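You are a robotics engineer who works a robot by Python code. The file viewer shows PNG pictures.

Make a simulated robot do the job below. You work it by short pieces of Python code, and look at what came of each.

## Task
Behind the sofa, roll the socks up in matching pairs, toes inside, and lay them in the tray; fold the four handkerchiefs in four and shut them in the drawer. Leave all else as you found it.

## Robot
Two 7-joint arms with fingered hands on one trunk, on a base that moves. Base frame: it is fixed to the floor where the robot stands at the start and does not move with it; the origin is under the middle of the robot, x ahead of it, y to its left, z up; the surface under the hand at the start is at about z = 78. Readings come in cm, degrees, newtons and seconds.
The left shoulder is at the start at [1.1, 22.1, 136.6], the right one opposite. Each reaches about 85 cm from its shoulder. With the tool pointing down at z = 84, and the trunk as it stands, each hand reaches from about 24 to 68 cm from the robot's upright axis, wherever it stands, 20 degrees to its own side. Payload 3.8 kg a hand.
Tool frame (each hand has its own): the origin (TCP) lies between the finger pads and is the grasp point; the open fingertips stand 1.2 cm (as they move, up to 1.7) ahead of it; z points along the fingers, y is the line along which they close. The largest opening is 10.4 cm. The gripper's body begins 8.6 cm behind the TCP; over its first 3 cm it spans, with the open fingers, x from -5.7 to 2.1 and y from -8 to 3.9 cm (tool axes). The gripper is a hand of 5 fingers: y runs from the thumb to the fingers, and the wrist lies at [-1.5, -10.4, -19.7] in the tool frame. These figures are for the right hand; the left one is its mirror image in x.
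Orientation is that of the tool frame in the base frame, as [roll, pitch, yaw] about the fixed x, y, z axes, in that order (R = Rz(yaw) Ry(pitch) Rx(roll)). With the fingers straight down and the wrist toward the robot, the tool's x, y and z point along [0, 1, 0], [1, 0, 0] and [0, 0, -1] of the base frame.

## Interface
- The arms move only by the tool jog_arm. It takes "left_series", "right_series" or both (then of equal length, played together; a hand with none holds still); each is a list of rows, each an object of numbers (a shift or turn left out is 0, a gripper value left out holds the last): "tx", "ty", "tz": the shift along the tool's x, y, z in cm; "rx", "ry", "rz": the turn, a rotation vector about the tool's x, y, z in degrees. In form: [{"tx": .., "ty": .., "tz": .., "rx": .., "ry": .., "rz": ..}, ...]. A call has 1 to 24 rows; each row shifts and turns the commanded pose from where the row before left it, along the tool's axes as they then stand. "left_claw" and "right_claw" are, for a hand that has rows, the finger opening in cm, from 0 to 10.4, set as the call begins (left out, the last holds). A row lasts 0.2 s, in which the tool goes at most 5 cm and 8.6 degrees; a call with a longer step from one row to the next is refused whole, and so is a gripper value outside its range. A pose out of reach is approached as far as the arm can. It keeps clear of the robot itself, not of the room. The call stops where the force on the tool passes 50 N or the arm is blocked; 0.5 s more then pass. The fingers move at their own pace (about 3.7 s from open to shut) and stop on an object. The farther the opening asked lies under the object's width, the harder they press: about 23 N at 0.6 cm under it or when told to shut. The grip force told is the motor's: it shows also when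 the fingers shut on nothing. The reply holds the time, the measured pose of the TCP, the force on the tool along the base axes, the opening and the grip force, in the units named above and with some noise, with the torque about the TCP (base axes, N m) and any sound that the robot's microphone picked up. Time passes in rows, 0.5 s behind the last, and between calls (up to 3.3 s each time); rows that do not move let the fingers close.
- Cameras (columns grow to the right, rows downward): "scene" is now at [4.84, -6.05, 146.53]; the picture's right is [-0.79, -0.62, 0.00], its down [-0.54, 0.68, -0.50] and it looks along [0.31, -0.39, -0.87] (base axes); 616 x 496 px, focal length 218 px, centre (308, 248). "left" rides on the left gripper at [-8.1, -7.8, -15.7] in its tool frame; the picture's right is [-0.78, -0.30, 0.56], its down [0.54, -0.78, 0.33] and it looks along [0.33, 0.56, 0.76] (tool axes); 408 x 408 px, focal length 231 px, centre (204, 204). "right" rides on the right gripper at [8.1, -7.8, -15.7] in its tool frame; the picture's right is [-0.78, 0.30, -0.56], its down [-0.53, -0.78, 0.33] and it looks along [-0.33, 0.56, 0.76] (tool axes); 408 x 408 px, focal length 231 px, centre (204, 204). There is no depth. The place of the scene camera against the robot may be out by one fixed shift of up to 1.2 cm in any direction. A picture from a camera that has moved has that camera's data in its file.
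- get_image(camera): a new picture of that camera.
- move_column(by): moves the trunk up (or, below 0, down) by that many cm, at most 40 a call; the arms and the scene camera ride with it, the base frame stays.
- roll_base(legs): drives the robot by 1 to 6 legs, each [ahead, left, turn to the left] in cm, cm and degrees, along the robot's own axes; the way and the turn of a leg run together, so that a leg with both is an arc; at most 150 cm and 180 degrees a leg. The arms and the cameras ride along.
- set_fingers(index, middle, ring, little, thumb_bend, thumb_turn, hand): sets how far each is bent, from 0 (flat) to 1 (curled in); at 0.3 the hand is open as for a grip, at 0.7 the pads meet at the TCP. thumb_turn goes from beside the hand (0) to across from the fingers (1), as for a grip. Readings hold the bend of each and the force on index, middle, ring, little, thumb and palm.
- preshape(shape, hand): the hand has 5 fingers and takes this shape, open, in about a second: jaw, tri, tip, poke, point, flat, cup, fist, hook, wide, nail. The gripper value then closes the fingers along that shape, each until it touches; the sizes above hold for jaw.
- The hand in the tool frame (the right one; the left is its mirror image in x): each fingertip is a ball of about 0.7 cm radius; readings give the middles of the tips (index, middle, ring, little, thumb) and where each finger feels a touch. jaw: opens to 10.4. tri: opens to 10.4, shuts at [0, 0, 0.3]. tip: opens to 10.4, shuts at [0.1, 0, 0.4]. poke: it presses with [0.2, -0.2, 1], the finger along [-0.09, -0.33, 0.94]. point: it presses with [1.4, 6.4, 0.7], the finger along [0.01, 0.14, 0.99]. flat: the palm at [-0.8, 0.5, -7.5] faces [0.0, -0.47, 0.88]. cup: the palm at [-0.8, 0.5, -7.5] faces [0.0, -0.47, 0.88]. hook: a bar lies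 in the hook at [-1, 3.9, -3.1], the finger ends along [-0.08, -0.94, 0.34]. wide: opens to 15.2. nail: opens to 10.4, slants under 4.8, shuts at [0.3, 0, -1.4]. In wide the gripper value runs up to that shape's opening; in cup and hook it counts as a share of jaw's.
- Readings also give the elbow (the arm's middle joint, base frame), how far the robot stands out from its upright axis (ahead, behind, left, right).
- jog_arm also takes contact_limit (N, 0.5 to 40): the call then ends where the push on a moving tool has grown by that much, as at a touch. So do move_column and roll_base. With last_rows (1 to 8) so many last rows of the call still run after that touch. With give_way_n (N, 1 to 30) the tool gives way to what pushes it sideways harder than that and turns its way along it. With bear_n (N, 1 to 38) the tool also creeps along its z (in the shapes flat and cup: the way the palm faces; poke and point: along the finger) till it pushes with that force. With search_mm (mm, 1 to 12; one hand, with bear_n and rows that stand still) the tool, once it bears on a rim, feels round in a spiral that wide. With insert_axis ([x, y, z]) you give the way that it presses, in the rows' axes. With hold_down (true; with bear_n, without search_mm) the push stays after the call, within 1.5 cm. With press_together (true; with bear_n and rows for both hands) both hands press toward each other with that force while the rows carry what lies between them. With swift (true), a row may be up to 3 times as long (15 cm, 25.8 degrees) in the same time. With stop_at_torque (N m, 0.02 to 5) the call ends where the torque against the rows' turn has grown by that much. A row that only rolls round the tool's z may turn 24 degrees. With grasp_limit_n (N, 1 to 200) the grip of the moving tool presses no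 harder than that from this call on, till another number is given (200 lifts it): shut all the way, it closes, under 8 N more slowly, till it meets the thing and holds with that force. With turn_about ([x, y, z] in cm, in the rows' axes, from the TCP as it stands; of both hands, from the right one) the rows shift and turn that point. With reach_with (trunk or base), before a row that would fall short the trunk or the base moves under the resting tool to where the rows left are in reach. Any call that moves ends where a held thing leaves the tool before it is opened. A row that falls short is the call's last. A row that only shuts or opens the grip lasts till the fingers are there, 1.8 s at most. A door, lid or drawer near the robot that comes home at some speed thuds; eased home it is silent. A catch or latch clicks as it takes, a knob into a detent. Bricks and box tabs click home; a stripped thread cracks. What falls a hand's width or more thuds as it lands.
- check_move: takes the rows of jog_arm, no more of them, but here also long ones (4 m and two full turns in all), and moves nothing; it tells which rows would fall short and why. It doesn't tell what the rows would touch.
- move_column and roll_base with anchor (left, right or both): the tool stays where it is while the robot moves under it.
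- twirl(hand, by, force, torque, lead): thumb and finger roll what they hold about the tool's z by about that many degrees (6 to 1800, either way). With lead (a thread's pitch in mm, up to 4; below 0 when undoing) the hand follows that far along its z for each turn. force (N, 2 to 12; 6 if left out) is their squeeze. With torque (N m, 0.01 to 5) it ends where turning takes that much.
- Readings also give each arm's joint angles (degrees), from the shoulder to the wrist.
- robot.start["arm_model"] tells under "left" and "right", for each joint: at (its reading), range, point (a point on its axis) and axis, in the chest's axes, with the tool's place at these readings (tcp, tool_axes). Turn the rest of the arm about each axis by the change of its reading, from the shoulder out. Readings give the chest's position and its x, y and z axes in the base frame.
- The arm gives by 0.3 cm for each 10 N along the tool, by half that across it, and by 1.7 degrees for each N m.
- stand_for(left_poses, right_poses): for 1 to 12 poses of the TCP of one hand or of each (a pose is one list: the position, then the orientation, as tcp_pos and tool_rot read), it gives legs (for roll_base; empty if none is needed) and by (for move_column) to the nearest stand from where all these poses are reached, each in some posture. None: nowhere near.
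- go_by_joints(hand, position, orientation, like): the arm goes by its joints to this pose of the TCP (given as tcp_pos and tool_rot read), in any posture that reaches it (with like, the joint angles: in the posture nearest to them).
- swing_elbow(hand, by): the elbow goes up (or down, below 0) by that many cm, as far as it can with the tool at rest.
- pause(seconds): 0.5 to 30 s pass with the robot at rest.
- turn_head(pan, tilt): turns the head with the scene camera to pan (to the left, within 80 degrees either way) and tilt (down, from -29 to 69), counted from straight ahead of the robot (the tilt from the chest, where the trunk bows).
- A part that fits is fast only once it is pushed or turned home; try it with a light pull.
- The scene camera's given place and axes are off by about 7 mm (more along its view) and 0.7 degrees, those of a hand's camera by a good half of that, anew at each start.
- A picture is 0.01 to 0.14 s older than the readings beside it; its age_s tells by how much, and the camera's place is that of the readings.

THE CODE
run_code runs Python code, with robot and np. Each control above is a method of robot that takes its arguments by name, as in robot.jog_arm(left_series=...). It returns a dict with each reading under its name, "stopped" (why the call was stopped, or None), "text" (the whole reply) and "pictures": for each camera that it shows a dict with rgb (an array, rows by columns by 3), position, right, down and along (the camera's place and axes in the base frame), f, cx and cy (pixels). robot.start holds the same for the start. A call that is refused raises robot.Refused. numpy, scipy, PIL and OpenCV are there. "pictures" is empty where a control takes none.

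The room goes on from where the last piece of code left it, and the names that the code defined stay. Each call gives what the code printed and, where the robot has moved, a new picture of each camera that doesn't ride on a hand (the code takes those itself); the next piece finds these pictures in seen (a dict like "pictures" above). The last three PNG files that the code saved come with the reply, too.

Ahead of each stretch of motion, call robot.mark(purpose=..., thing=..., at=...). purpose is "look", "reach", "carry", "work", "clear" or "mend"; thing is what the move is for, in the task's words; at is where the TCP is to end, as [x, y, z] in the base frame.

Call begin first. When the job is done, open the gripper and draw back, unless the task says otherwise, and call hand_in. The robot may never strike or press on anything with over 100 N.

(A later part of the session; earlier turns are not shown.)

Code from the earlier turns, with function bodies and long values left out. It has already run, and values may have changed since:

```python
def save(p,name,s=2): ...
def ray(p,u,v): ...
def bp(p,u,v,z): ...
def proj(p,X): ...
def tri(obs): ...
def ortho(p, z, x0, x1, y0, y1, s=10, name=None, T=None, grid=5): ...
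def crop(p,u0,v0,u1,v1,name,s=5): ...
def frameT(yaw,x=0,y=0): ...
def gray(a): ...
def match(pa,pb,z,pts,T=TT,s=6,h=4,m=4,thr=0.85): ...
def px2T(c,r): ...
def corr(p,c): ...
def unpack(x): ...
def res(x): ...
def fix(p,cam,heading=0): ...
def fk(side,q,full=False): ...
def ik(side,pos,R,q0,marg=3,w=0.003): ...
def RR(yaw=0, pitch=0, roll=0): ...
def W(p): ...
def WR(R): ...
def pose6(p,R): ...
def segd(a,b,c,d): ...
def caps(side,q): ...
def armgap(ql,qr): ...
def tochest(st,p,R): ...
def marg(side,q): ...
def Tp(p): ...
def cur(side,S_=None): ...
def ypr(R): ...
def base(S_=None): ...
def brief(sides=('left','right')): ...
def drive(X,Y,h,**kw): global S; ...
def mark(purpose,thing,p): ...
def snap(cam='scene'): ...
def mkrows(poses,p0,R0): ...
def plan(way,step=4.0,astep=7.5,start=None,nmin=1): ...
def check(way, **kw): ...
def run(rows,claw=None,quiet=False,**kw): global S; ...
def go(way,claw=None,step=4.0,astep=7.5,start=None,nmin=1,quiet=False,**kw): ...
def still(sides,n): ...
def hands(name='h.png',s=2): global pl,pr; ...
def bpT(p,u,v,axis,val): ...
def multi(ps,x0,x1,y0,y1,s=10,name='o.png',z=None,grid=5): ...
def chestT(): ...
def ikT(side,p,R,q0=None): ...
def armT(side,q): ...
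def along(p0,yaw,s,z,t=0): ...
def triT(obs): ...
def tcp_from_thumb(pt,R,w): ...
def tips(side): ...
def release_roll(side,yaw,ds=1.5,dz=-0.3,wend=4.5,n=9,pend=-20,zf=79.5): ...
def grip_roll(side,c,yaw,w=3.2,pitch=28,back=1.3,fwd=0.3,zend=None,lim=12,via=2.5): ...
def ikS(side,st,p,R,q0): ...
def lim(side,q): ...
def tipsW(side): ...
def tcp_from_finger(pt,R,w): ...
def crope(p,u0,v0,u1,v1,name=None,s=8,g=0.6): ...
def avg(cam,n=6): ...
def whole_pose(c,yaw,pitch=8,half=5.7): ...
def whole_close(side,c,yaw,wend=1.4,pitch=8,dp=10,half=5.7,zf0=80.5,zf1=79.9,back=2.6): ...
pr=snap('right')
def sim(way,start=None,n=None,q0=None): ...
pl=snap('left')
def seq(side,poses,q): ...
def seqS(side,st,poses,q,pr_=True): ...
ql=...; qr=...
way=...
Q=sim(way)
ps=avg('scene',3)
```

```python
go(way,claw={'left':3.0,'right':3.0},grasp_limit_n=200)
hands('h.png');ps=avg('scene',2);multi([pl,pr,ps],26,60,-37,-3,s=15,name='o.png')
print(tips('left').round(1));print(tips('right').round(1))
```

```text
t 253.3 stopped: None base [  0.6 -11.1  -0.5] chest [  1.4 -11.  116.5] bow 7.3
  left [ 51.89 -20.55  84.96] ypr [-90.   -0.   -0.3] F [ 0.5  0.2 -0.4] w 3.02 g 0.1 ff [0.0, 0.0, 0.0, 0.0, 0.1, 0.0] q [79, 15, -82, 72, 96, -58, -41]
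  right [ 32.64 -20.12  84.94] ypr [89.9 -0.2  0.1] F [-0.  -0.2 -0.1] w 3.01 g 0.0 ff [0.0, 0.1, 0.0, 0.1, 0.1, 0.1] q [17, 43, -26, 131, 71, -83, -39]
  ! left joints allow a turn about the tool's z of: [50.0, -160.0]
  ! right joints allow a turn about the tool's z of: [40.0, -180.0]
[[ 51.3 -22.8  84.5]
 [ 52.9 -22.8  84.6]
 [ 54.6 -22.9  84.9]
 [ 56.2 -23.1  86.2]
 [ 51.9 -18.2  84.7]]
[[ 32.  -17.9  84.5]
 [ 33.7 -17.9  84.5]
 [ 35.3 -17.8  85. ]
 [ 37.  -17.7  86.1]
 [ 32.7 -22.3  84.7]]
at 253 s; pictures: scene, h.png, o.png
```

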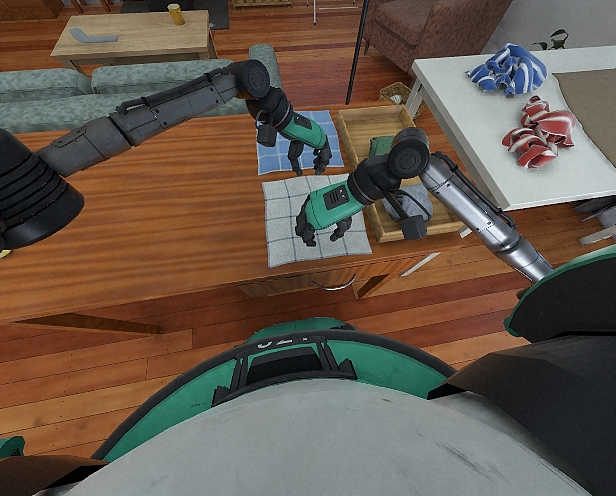

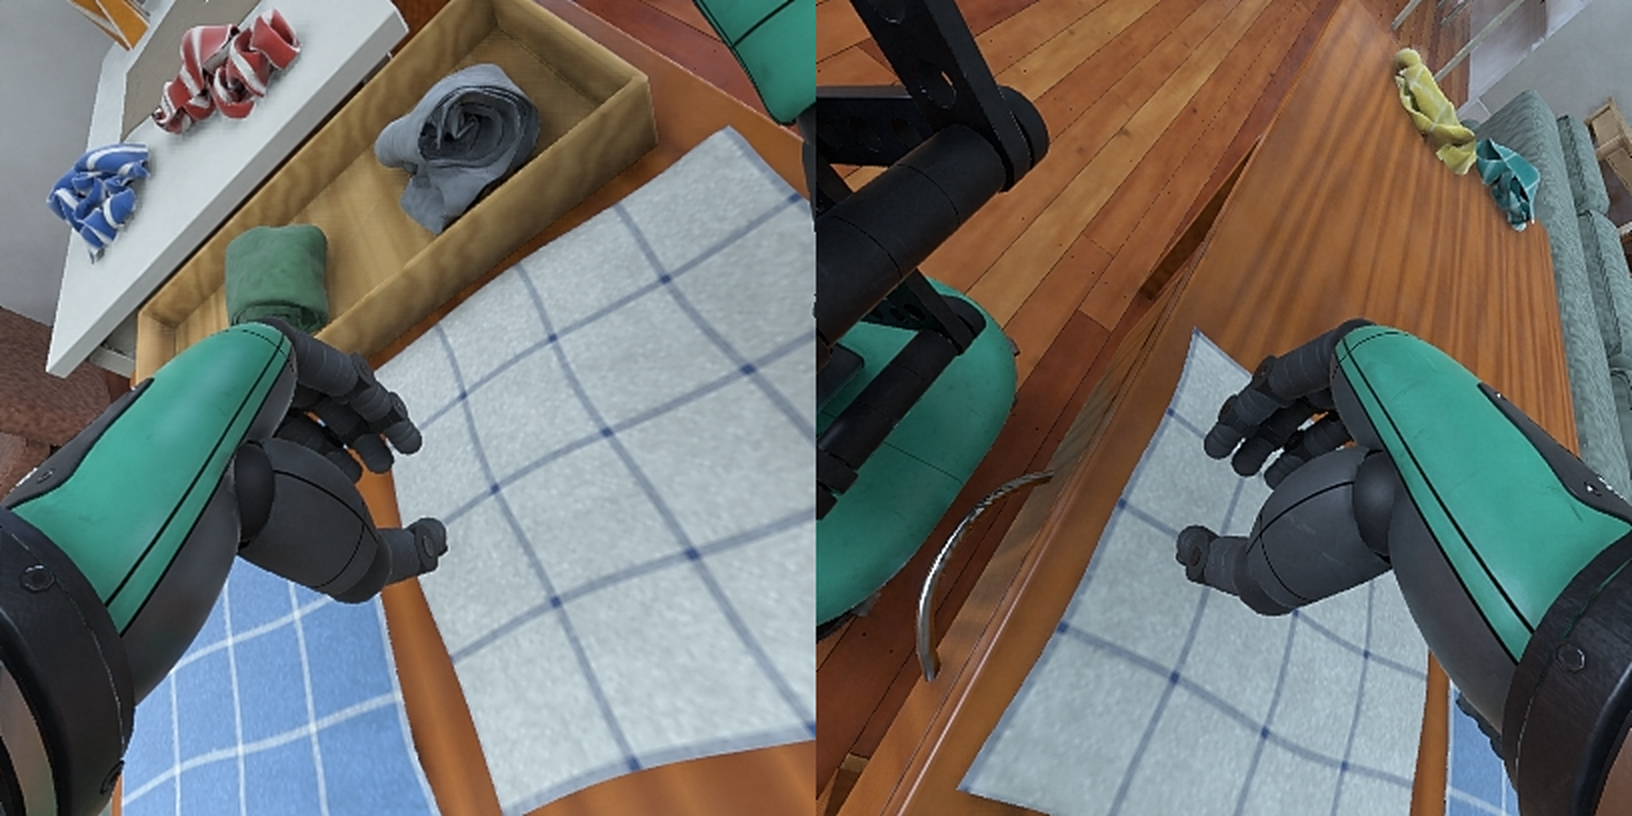

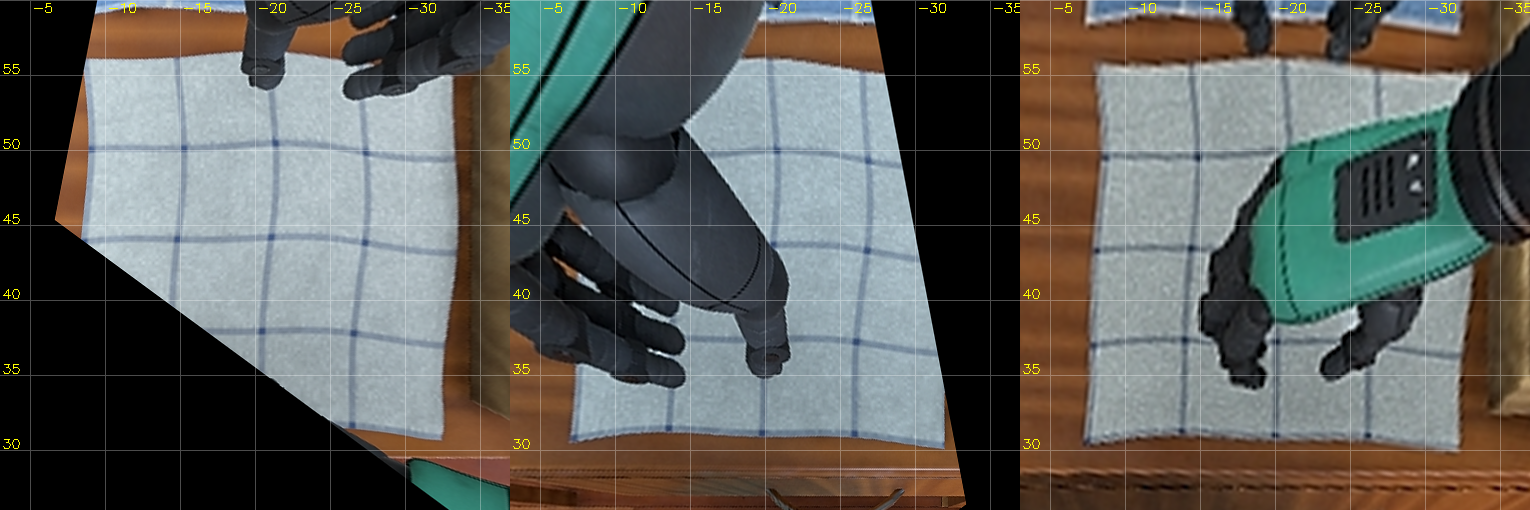

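```python
B=('left','right')
def pinch(sides,n1=3,n2=7,F=6.5):
    run(still(sides,n1),bear_n=F,quiet=True)
    print('contact z',[round(cur(s)[0][2],2) for s in sides])
    run(still(sides,n2),claw={s:0 for s in sides},bear_n=F)
mark('reach','white handkerchief',(53.2,-21.15,79.1))
go({'left':[((53.2,-21.15,79.6),RR(-90,0))],'right':[((32.9,-19.8,79.6),RR(90,0))]},step=2,quiet=True)
pinch(B)
mark('work','white handkerchief',(53.2,-21,92))
go({'left':[((53.3,-21.1,85),RR(-90,0))],'right':[((32.8,-19.8,85),RR(90,0))]},step=1.5)
hands('h.png');ps=avg('scene',2);crop(ps,220,110,420,290,'sc.png',5)
```

```text
contact z [np.float64(79.11), np.float64(79.17)]
t 259.2 stopped: None base [  0.6 -11.1  -0.5] chest [  1.2 -11.  116.6] bow 7.1
  left [ 53.31 -21.23  79.19] ypr [-90.   -0.    0.2] F [-0.7  1.3  7.4] w 0.0 g 23.1 ff [0.0, 0.1, 0.0, 0.0, 5.3, 0.0] q [74, 9, -83, 60, 97, -54, -50]
  right [ 32.92 -19.79  79.22] ypr [90.   0.3 -0.2] F [1.5 0.  6.4] w 0.0 g 22.9 ff [0.0, 0.0, 0.0, 0.0, 0.0, 0.1] q [12, 41, -29, 125, 66, -77, -46]
  ! left joints allow a turn about the tool's z of: [30.0, -150.0]
  ! right joints allow a turn about the tool's z of: [120.0, -180.0]
t 260.9 stopped: None base [  0.6 -11.1  -0.5] chest [  1.3 -11.  116.6] bow 7.2
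  left [ 53.17 -21.03  84.64] ypr [-90.    0.1   0.1] F [-2.8  0.1  0.1] w 0.0 g 23.9 ff [0.0, 0.1, 0.0, 0.0, 0.1, 0.0] q [78, 12, -81, 67, 96, -58, -44]
  right [ 32.8  -19.84  84.75] ypr [90.1 -0.3 -0.1] F [3.1 0.  0.3] w 0.0 g 22.7 ff [0.0, 0.1, 0.1, 0.0, 0.0, 0.0] q [17, 42, -26, 131, 70, -83, -39]
  ! left joints allow a turn about the tool's z of: [40.0, -160.0]
  ! right joints allow a turn about the tool's z of: [40.0, -180.0]
at 264 s; pictures: scene, h.png, sc.png
```

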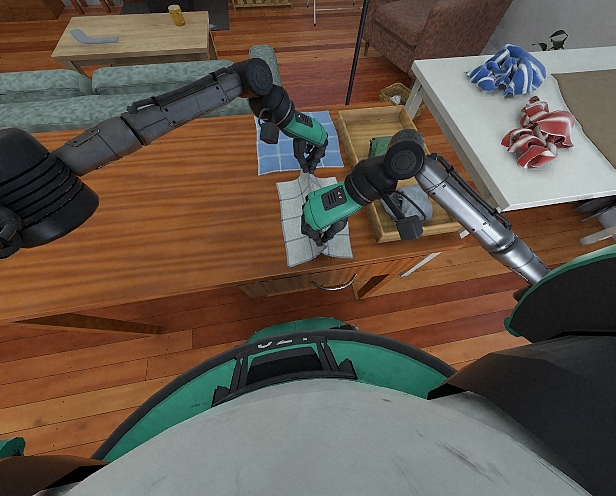

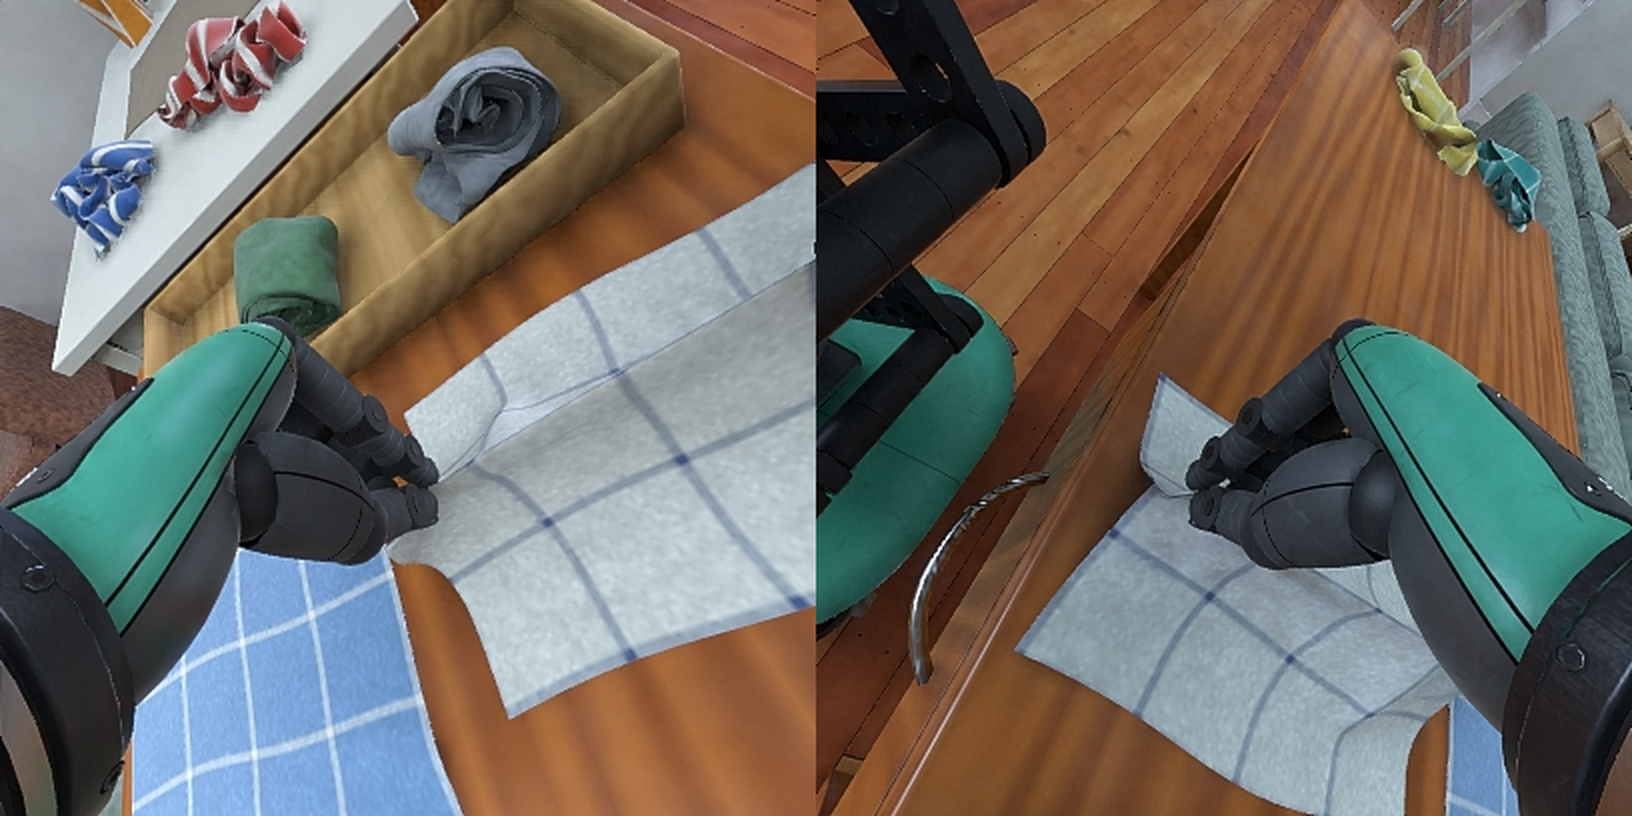

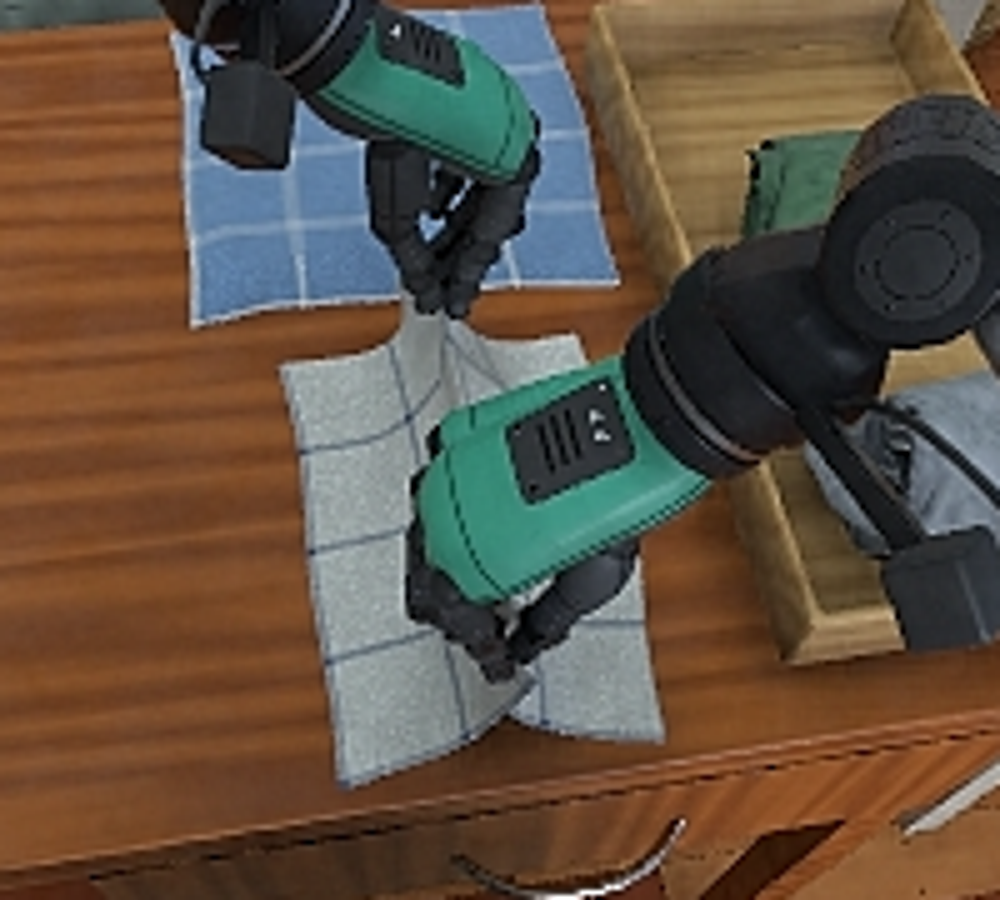

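```python
go({'left':[((53.0,-20.5,91.5),RR(-90,0)),((53.0,-14,92),RR(-90,5))],'right':[((33.0,-20,91.5),RR(90,0)),((33.0,-14,92),RR(90,-5))]},step=2.2)
hands('h.png');ps=avg('scene',2);crop(ps,190,90,390,270,'sc.png',5)
```

```text
t 270.2 stopped: None base [  0.6 -11.1  -0.5] chest [  1.3 -11.1 116.6] bow 7.2
  left [ 53.08 -14.1   92.02] ypr [-90.    4.9   0.1] F [-2.1 -0.   0. ] w 0.0 g 22.9 ff [0.0, 0.0, 0.0, 0.0, 0.1, 0.0] q [81, 27, -76, 81, 103, -62, -45]
  right [ 33.06 -14.04  91.99] ypr [90.1 -4.8  0. ] F [2.6 0.3 0.4] w 0.0 g 23.5 ff [0.1, 0.1, 0.0, 0.0, 0.0, 0.0] q [37, 30, -38, 131, 67, -96, -21]
  ! left joints allow a turn about the tool's z of: [70.0, -210.0]
  ! right joints allow a turn about the tool's z of: [40.0, -180.0]
at 274 s; pictures: scene, h.png, sc.png
```

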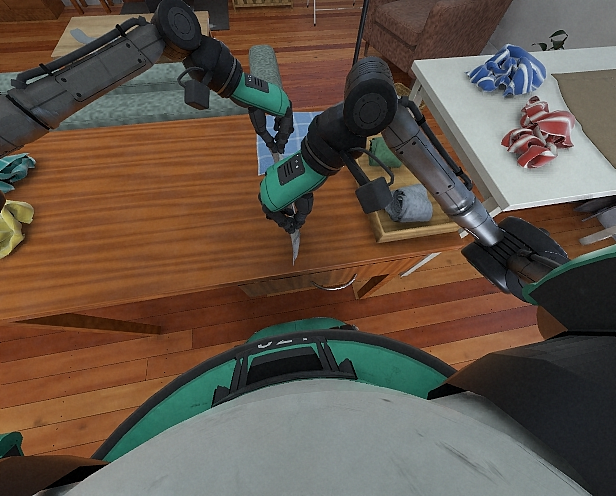

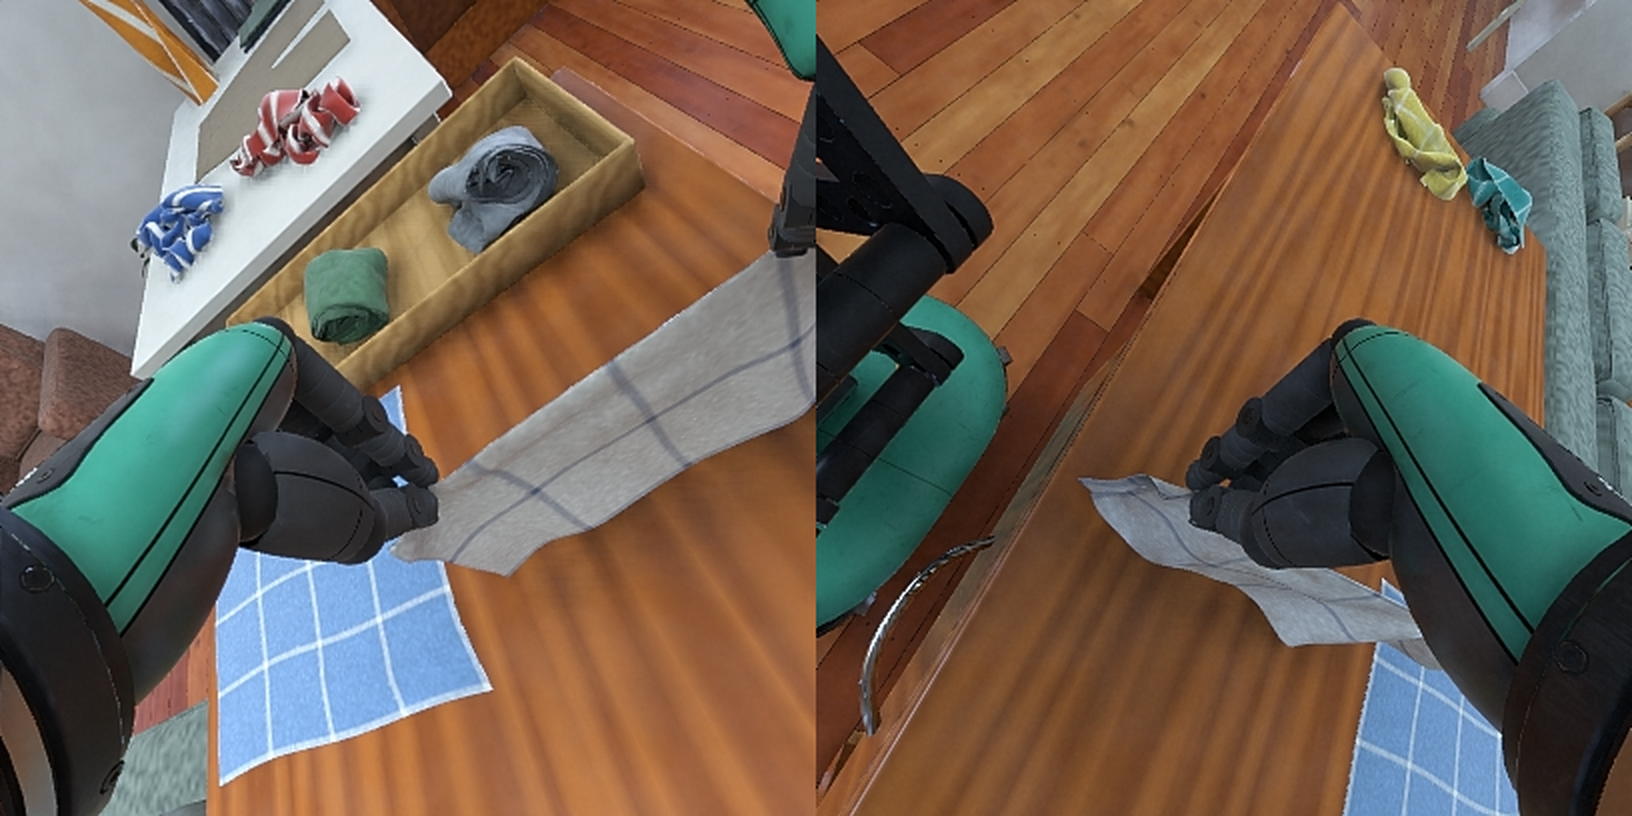

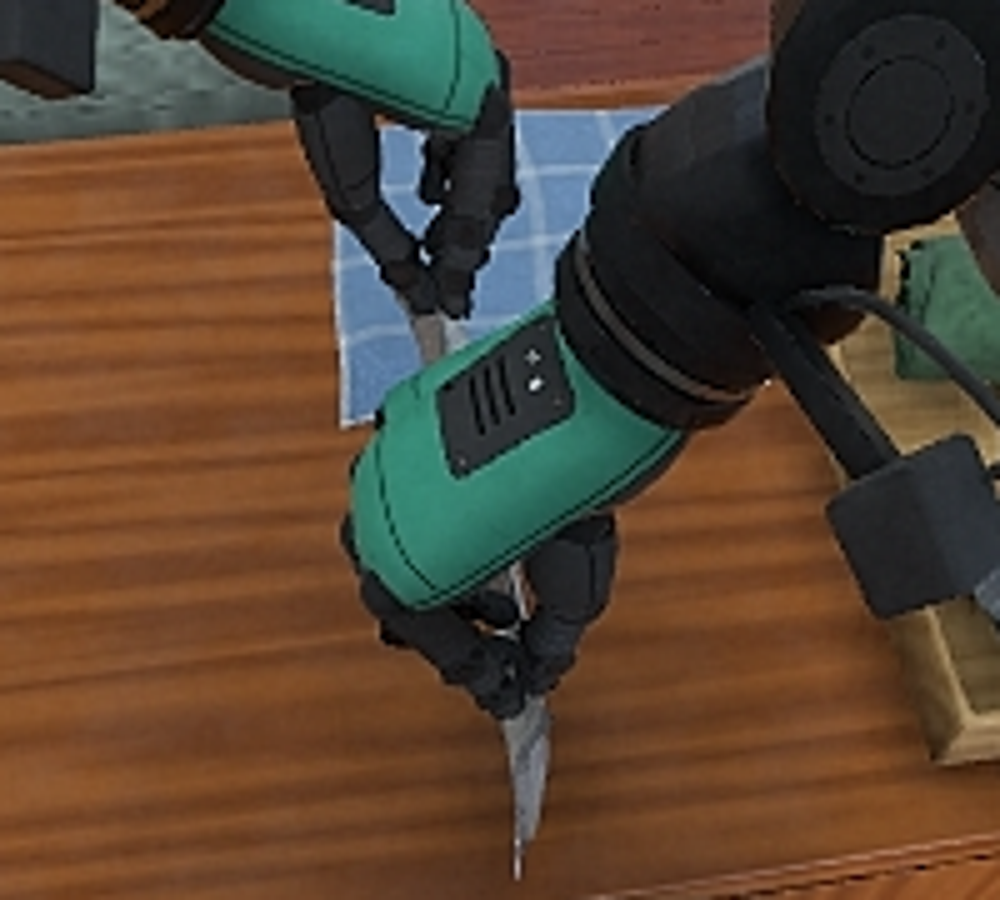

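```python
pts=[(-10,91,8),(-6,88.6,11),(-1,85,15),(4,81.6,19),(7.3,79.8,22)]
go({'left':[((52.9,y,z),RR(-90,p_)) for y,z,p_ in pts],'right':[((33.2,y,z),RR(90,-p_)) for y,z,p_ in pts]},step=1.8)
hands('h0.png')
mark('clear','white handkerchief',(52.9,8,84))
go({'left':[((52.9,7.6,80.1),RR(-90,20)),((52.9,8,81),RR(-90,17))],'right':[((33.2,7.6,80.1),RR(90,-20)),((33.2,8,81),RR(90,-17))]},claw={'left':2.6,'right':2.6},nmin=6,quiet=True)
go({'left':[((53,8,86),RR(-85,10))],'right':[((33.2,7.5,86),RR(85,-10))]},step=2.5)
hands('h.png');ps=avg('scene',2);multi([pl,pr,ps],26,60,-15,19,s=15,name='o.png')
```

```text
t 280.9 stopped: None base [  0.6 -11.1  -0.5] chest [  1.3 -11.1 116.6] bow 7.2
  left [52.91  7.32 79.76] ypr [-90.   22.   -0.1] F [-0.6 -0.5  0.5] w 0.0 g 22.7 ff [0.0, 0.0, 0.0, 0.1, 0.0, 0.1] q [56, 46, -61, 65, 127, -70, -94]
  right [33.23  7.29 79.87] ypr [ 90.1 -22.2   0.2] F [0.8 0.3 0.5] w 0.0 g 22.6 ff [0.1, 0.1, 0.0, 0.0, 0.0, 0.1] q [57, -7, -77, 83, 50, -85, -8]
  ! left joints allow a turn about the tool's z of: [90.0, -50.0]
  ! right joints allow a turn about the tool's z of: [80.0, -50.0]
t 284.0 stopped: None base [  0.6 -11.1  -0.5] chest [  1.4 -11.  116.6] bow 7.2
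  left [53.04  8.01 86.  ] ypr [-84.9  10.    0.3] F [ 0.2 -0.  -0.1] w 2.72 g 0.1 ff [0.1, 0.0, 0.0, 0.0, 0.0, 0.0] q [65, 54, -66, 82, 116, -65, -72]
  right [33.26  7.5  86.02] ypr [84.9 -9.9  0.2] F [ 0.2 -0.  -0.1] w 2.63 g 0.1 ff [0.0, 0.0, 0.0, 0.0, 0.0, 0.1] q [66, 3, -78, 98, 58, -76, 3]
  ! left joints allow a turn about the tool's z of: [120.0, -210.0]
  ! right joints allow a turn about the tool's z of: [100.0, -80.0]
at 284 s; pictures: scene, h0.png, h.png, o.png
```

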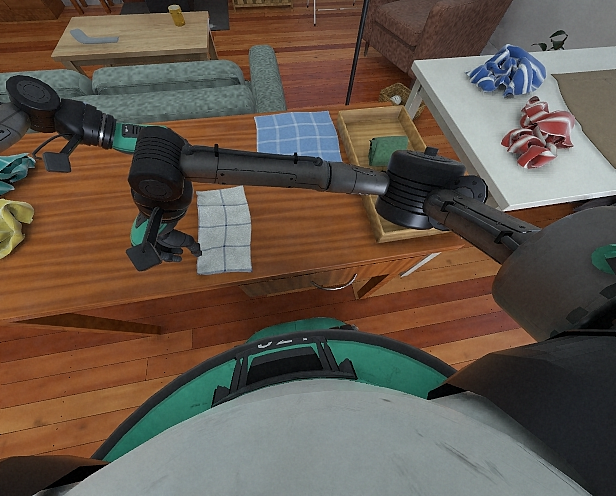

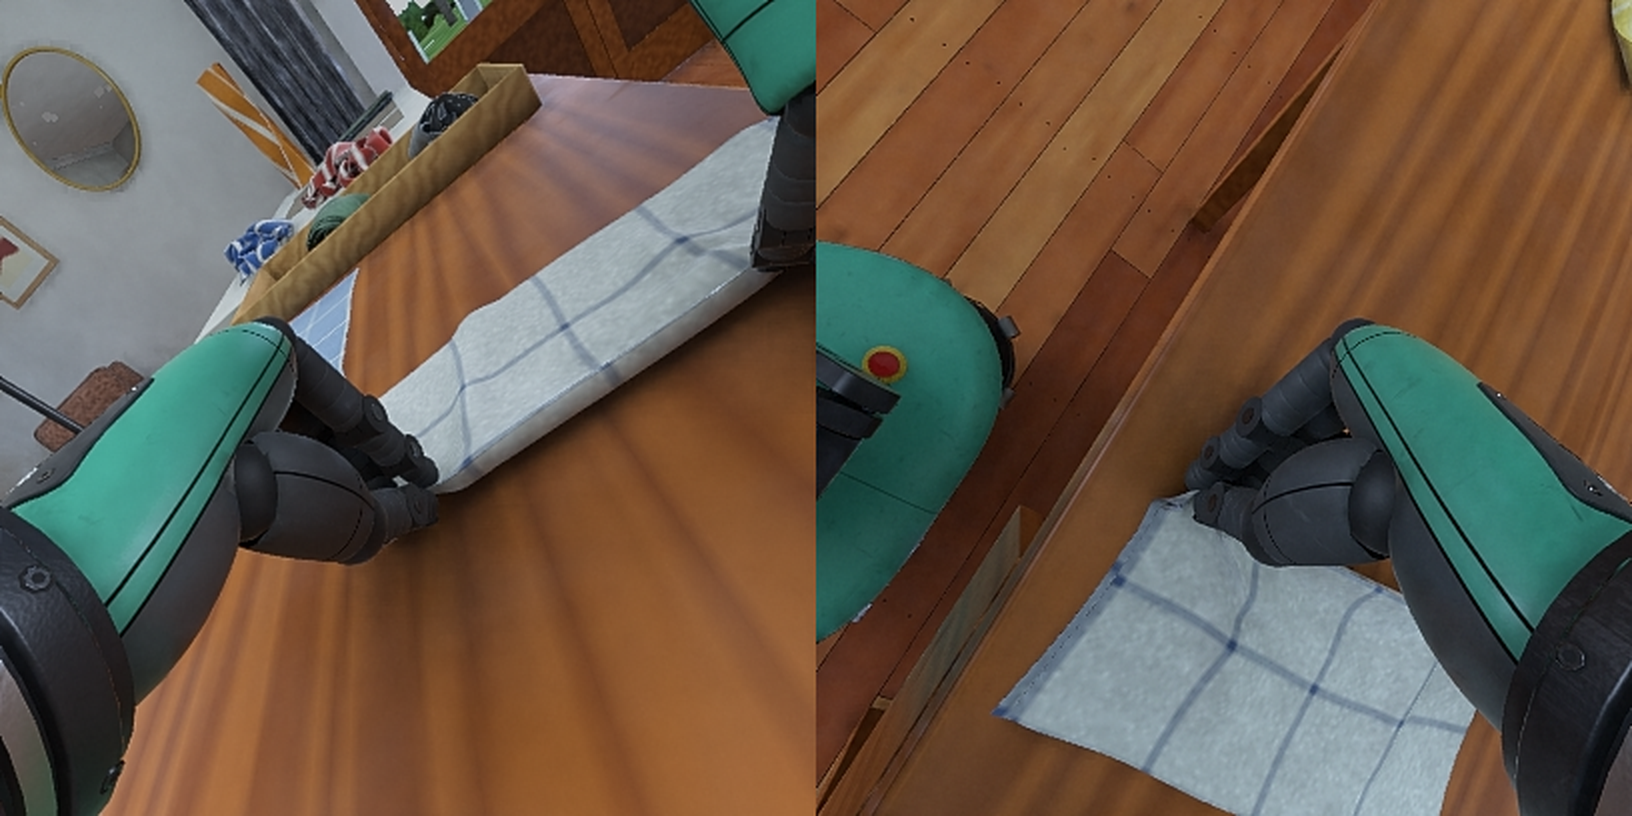

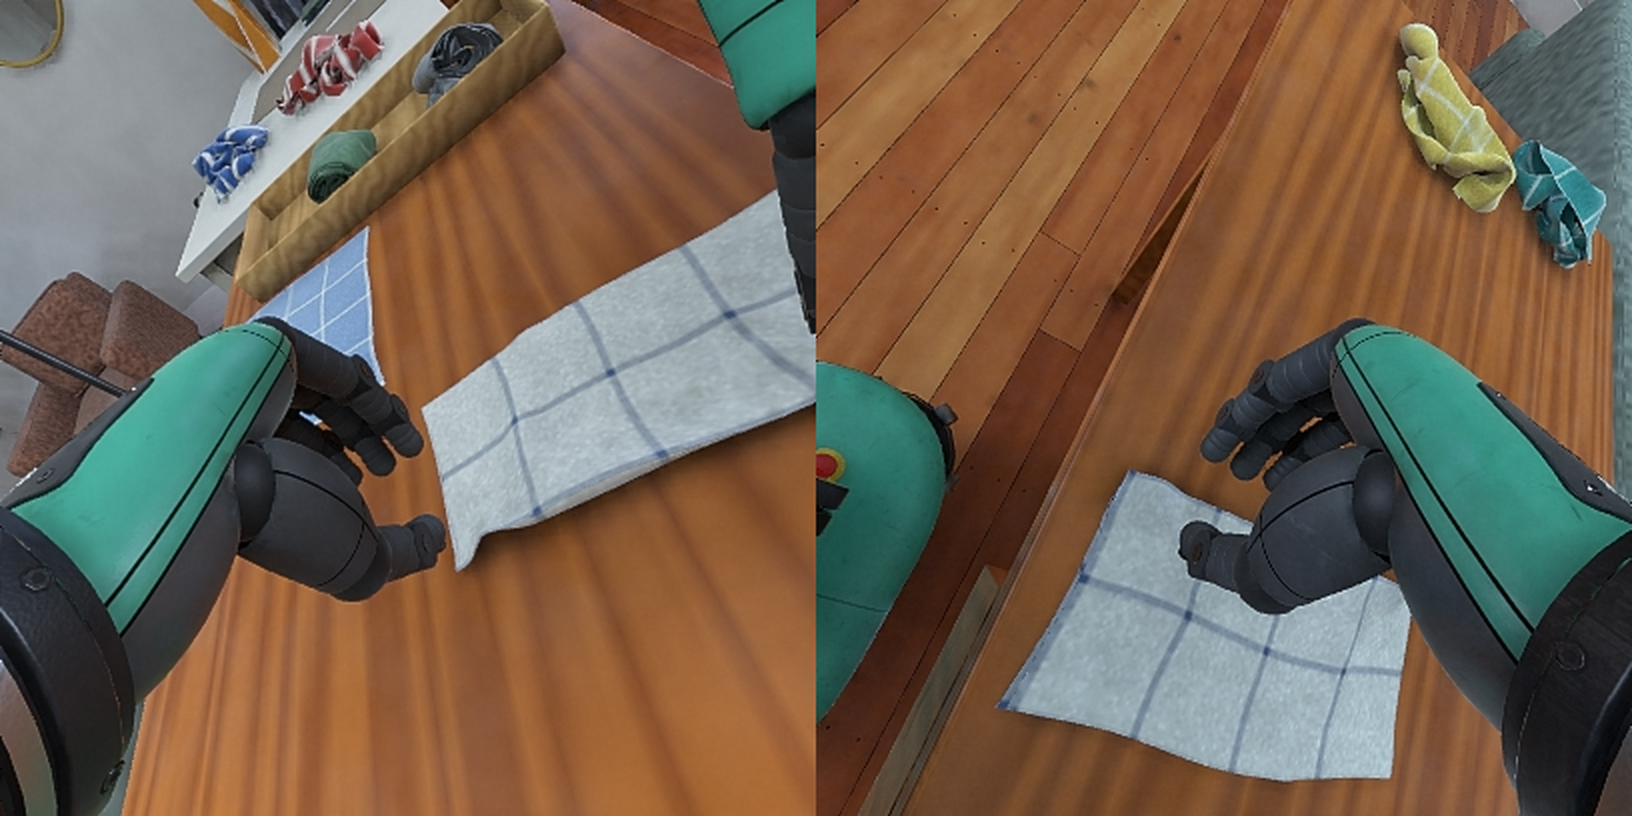

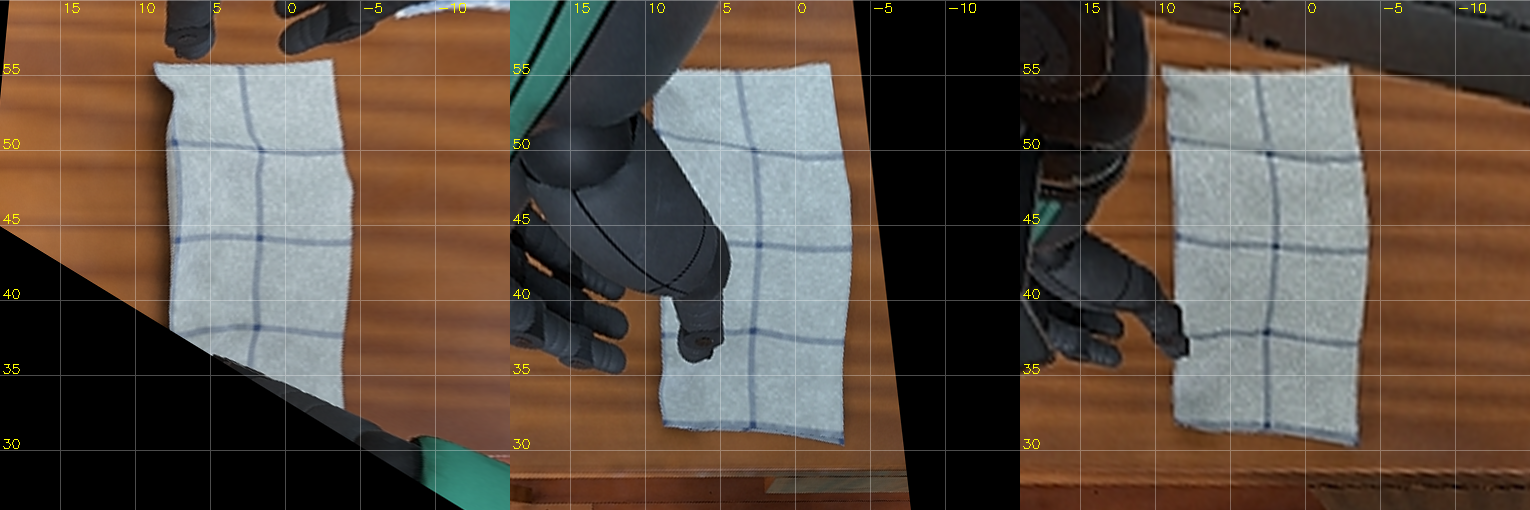

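```python
way={'left':[((56,4,90),RR(-65,6)),((66,-6,89),RR(-38,2)),((71.7,-9.9,85),RR(-24,0))],
     'right':[((42,-8,91),RR(65,-4)),((56,-27,91),RR(40,0)),((71.7,-29.3,85),RR(24,0))]}
Q=sim(way)
check(way)
L_=[((71.7,-9.9,79.1),RR(-24,0)),((71,-9.9,92),RR(-24,0)),((52,-9.9,91),RR(-24,0)),((42,-9.9,85),RR(-24,0)),((35,-9.9,79.8),RR(-24,0))]
R_=[((p_[0],-29.3,p_[2]),RR(24,0)) for p_,_ in L_]
seq('left',L_,Q['left']);seq('right',R_,Q['right'])
print(robot.check_move(**{s+'_series':mkrows([(np.array(p,float),R) for p,R in w_],*cur(s)) for s,w_ in (('left',way['left']+L_),('right',way['right']+R_))})['text'][:900])
```

```text
0 l [53.  7. 87.] e0.0 50j5 [ 67  55 -66  86 114 -62 -65] r [35.  4. 88.] e0.0 32j2 [ 66   9 -75 104  58 -77   6] gap 9.6
 2 l [55.  6. 89.] e0.0 54j4 [ 70  55 -68  90 107 -57 -50] r [39. -2. 90.] e0.0 32j4 [ 65  22 -68 112  60 -77   8] gap 9.3
 4 l [56.  4. 90.] e0.0 53j4 [ 73  53 -70  91  98 -53 -35] r [43. -9. 91.] e0.0 28j4 [ 63  33 -63 116  62 -74   8] gap 10.5
 6 l [59.  0. 90.] e0.0 56j4 [ 76  46 -73  88  88 -51 -19] r [ 47. -17.  91.] e0.0 29j4 [ 60  44 -57 115  65 -70   5] gap 13.4
 8 l [63. -3. 89.] e0.0 59j2 [ 79  36 -76  79  79 -50  -5] r [ 51. -24.  91.] e0.0 35j4 [ 59  51 -53 109  69 -66   1] gap 16.2
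10 l [66. -6. 89.] e0.0 49j2 [ 82  26 -78  69  72 -51   6] r [ 57. -27.  91.] e0.0 45j4 [ 61  49 -52  99  68 -64   1] gap 15.4
12 l [69. -8. 87.] e0.0 40j2 [ 82  17 -80  56  68 -50  11] r [ 64. -29.  89.] e0.0 53j6 [ 65  40 -54  81  64 -62   0] gap 10.6
14 l [ 72. -10.  85.] e0.0 29j2 [ 82   6 -80  39  67 -47  12] r [ 72. -29.  85.] e0.0 47j2 [ 71  24 -56  50  62 -54  -7] gap 5.9
14 l [ 72. -10.  85.] e0.0 29j2 [ 82   6 -80  39  67 -47  12] r [ 72. -29.  85.] e0.0 47j2 [ 71  24 -56  50  62 -54  -7] gap 5.9
check: every row is in reach
left fingertips at the last pose, as now bent (base frame): [[65.0, -35.4, 84.6], [66.2, -34.1, 84.6], [67.5, -33.0, 85.0], [68.7, -32.0, 86.2], [62.5, -32.1, 84.7]]
right fingertips at the last pose, as now bent (base frame): [[59.6, -51.0, 84.7], [59.7, -52.7, 84.7], [60.0, -54.2, 85.1], [60.3, -55.7, 86.3], [55.6, -51.9, 84.8]]
  left [71.7 -9.9 79.1] [-24.  -0.   0.] e 0.01 [ 78  -2 -79  24  70 -40   3] 21j2 elbow [ 33.   7. 107.]
  left [71.  -9.9 92. ] [-24.  -0.   0.] e 0.0 [ 88  10 -79  49  67 -55  17] 33j2 elbow [ 34.  13. 112.]
  left [52.  -9.9 91. ] [-24.  -0.   0.] e 0.0 [ 80  36 -80 109  49 -69  52] 35j4 elbow [ 30.  26. 109.]
  left [42.  -9.9 85. ] [-24.  -0.   0.] e 0.0 [ 71  41 -87 126  33 -73  65] 18j4 elbow [ 27.  28. 106.]
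  left [35.  -9.9 79.8] [-24.  -0.   0.] e 0.0 [ 63  42 -94 132  18 -75  73] 12j4 elbow [ 25.  28. 103.]
  right [ 71.7 -29.3  79.1] [24. -0.  0.] e 0.0 [ 68  20 -56  41  63 -48 -12] 39j4 elbow [ 31. -41. 104.]
  right [ 71.  -29.3  92. ] [24. -0.  0.] e 0.0 [ 75  28 -55  58  62 -63  -2] 51j2 elbow [ 31. -45. 108.]
  right [ 52.  -29.3  91. ] [24. -0.  0.] e 0.0 [ 57  60 -54 115  57 -65  26] 29j4 elbow [ 19. -57. 107.]
  right [ 42.  -29.3  85. ] [24. -0.  0.] e 0.0 [ 44  74 -58 133  44 -55  41] 11j4 elbow [ 13. -61. 109.]
  right [ 35.  -29.3  79.8] [24. -0.  0.] e 0.0 [ 33  80 -64 141  24 -48  54] 3j4 elbow [ 10. -61. 110.]
every row is in reach
left fingertips at the last pose, as now bent (base frame): [[30.5, -22.9, 79.5], [31.7, -21.6, 79.5], [32.9, -20.5, 79.9], [34.1, -19.5, 81.1], [28.0, -19.6, 79.6]]
right fingertips at the last pose, as now bent (base frame): [[25.1, -38.6, 79.3], [25.2, -40.3, 79.3], [25.4, -41.9, 79.7], [25.7, -43.4, 80.9], [21.0, -39.5, 79.4]]
at 284 s; pictures: scene
```

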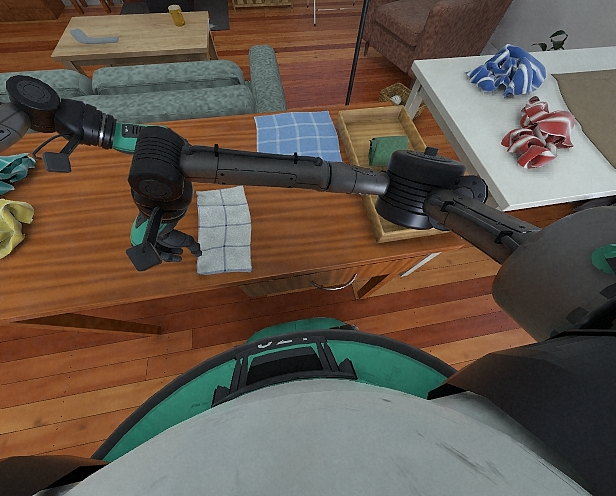

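```python
mark('reach','blue handkerchief',(71.7,-9.9,79.1))
go(way,claw={'left':3.0,'right':3.0})
hands('h.png');ps=avg('scene',2);multi([pl,pr,ps],54,88,-38,-4,s=15,name='o.png')
print(tips('left').round(1));print(tips('right').round(1))
```

```text
t 288.1 stopped: None base [  0.6 -11.1  -0.5] chest [  1.3 -11.1 116.6] bow 7.2
  left [ 71.64 -10.04  85.02] ypr [-24.2  -0.2   0.1] F [ 0.1 -0.2  0. ] w 3.04 g 0.3 ff [0.1, 0.0, 0.1, 0.0, 0.0, 0.0] q [82, 5, -80, 38, 67, -48, 12]
  right [ 71.73 -29.25  84.99] ypr [24.2  0.1  0.3] F [-0.1 -0.1 -0.3] w 2.95 g 0.0 ff [0.1, 0.0, 0.0, 0.0, 0.0, 0.1] q [71, 24, -54, 50, 61, -55, -8]
  ! left joints allow a turn about the tool's z of: [10.0, -50.0]
  ! right joints allow a turn about the tool's z of: [80.0, -20.0]
[[ 73.4 -11.4  84.7]
 [ 74.1 -10.   84.7]
 [ 74.9  -8.4  85. ]
 [ 75.8  -7.1  86.2]
 [ 69.6  -9.1  84.7]]
[[ 73.5 -27.8  84.6]
 [ 74.2 -29.3  84.5]
 [ 75.1 -30.7  84.9]
 [ 75.8 -32.1  86.2]
 [ 69.7 -30.2  84.7]]
at 288 s; pictures: scene, h.png, o.png
```

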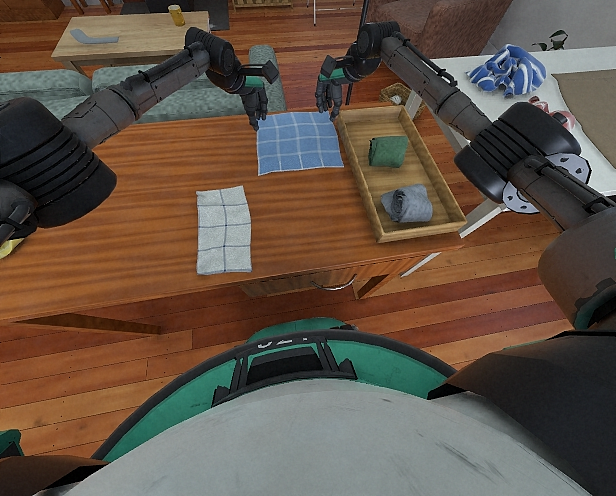

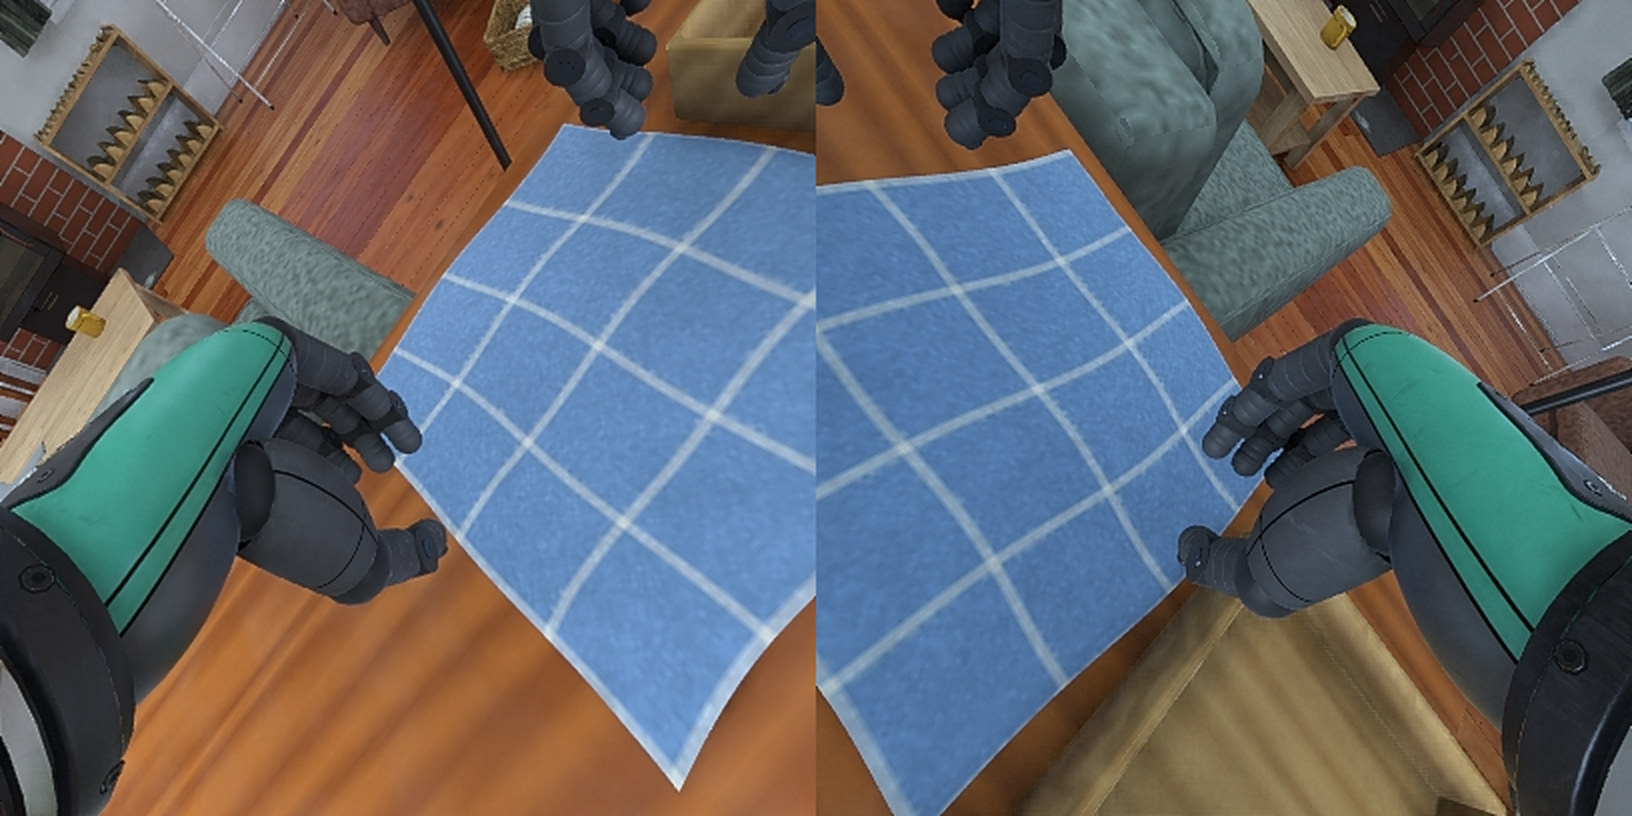

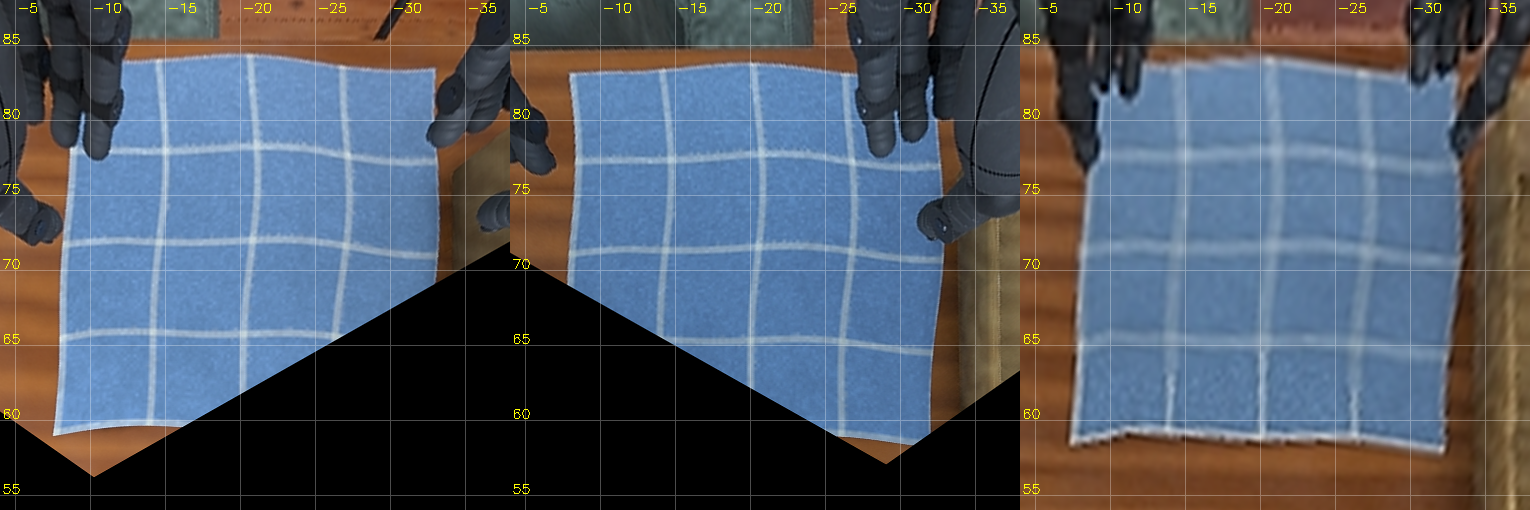

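```python
go({'left':[((71.7,-10.2,79.6),RR(-24,0))],'right':[((70.85,-29.3,79.6),RR(24,0))]},step=2,quiet=True)
pinch(B)
mark('work','blue handkerchief',(35.5,-10.3,79.8))
go({'left':[((71.5,-10.35,86),RR(-24,0)),((70,-10.35,91.8),RR(-24,0)),((62,-10.35,92.2),RR(-24,0))],'right':[((70.8,-29.15,86),RR(24,0)),((69.7,-29.15,91.8),RR(24,0)),((62,-29.15,92.2),RR(24,0))]},step=2.4)
hands('h.png');ps=avg('scene',2);crop(ps,190,40,390,220,'sc.png',5)
```

```text
contact z [np.float64(79.11), np.float64(78.91)]
t 293.9 stopped: None base [  0.6 -11.1  -0.5] chest [  1.1 -11.  116.6] bow 7.1
  left [ 71.66 -10.39  79.15] ypr [-24.3   0.3  -0.4] F [-6.7 -8.8  1.4] w 0.0 g 22.9 ff [0.0, 0.1, 0.1, 0.0, 0.0, 0.0] q [78, -5, -76, 19, 70, -40, -1]
  right [ 70.84 -29.16  78.9 ] ypr [23.8  0.4 -0.2] F [0.3 1.5 5.8] w 0.0 g 23.0 ff [0.0, 0.0, 0.0, 0.1, 0.0, 0.1] q [66, 22, -55, 46, 60, -48, -10]
  ! left joints allow a turn about the tool's z of: [0.0, -30.0]
  ! right joints allow a turn about the tool's z of: [80.0, -20.0]
t 296.6 stopped: None base [  0.6 -11.1  -0.5] chest [  1.2 -11.1 116.7] bow 7.1
  left [ 61.97 -10.22  91.75] ypr [-23.6   0.2   0.1] F [-0.1  0.4 -0.3] w 0.0 g 23.7 ff [0.0, 0.1, 0.0, 0.0, 0.0, 0.1] q [84, 26, -80, 83, 56, -62, 37]
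  right [ 61.98 -29.24  91.79] ypr [24.  -0.  -0.2] F [ 0.6  0.  -0.2] w 0.0 g 2.8 ff [0.0, 0.0, 0.1, 0.1, 0.1, 0.0] q [64, 43, -51, 90, 58, -67, 12]
  ! left joints allow a turn about the tool's z of: [80.0, -100.0]
  ! right joints allow a turn about the tool's z of: [140.0, -80.0]
at 298 s; pictures: scene, h.png, sc.png
```

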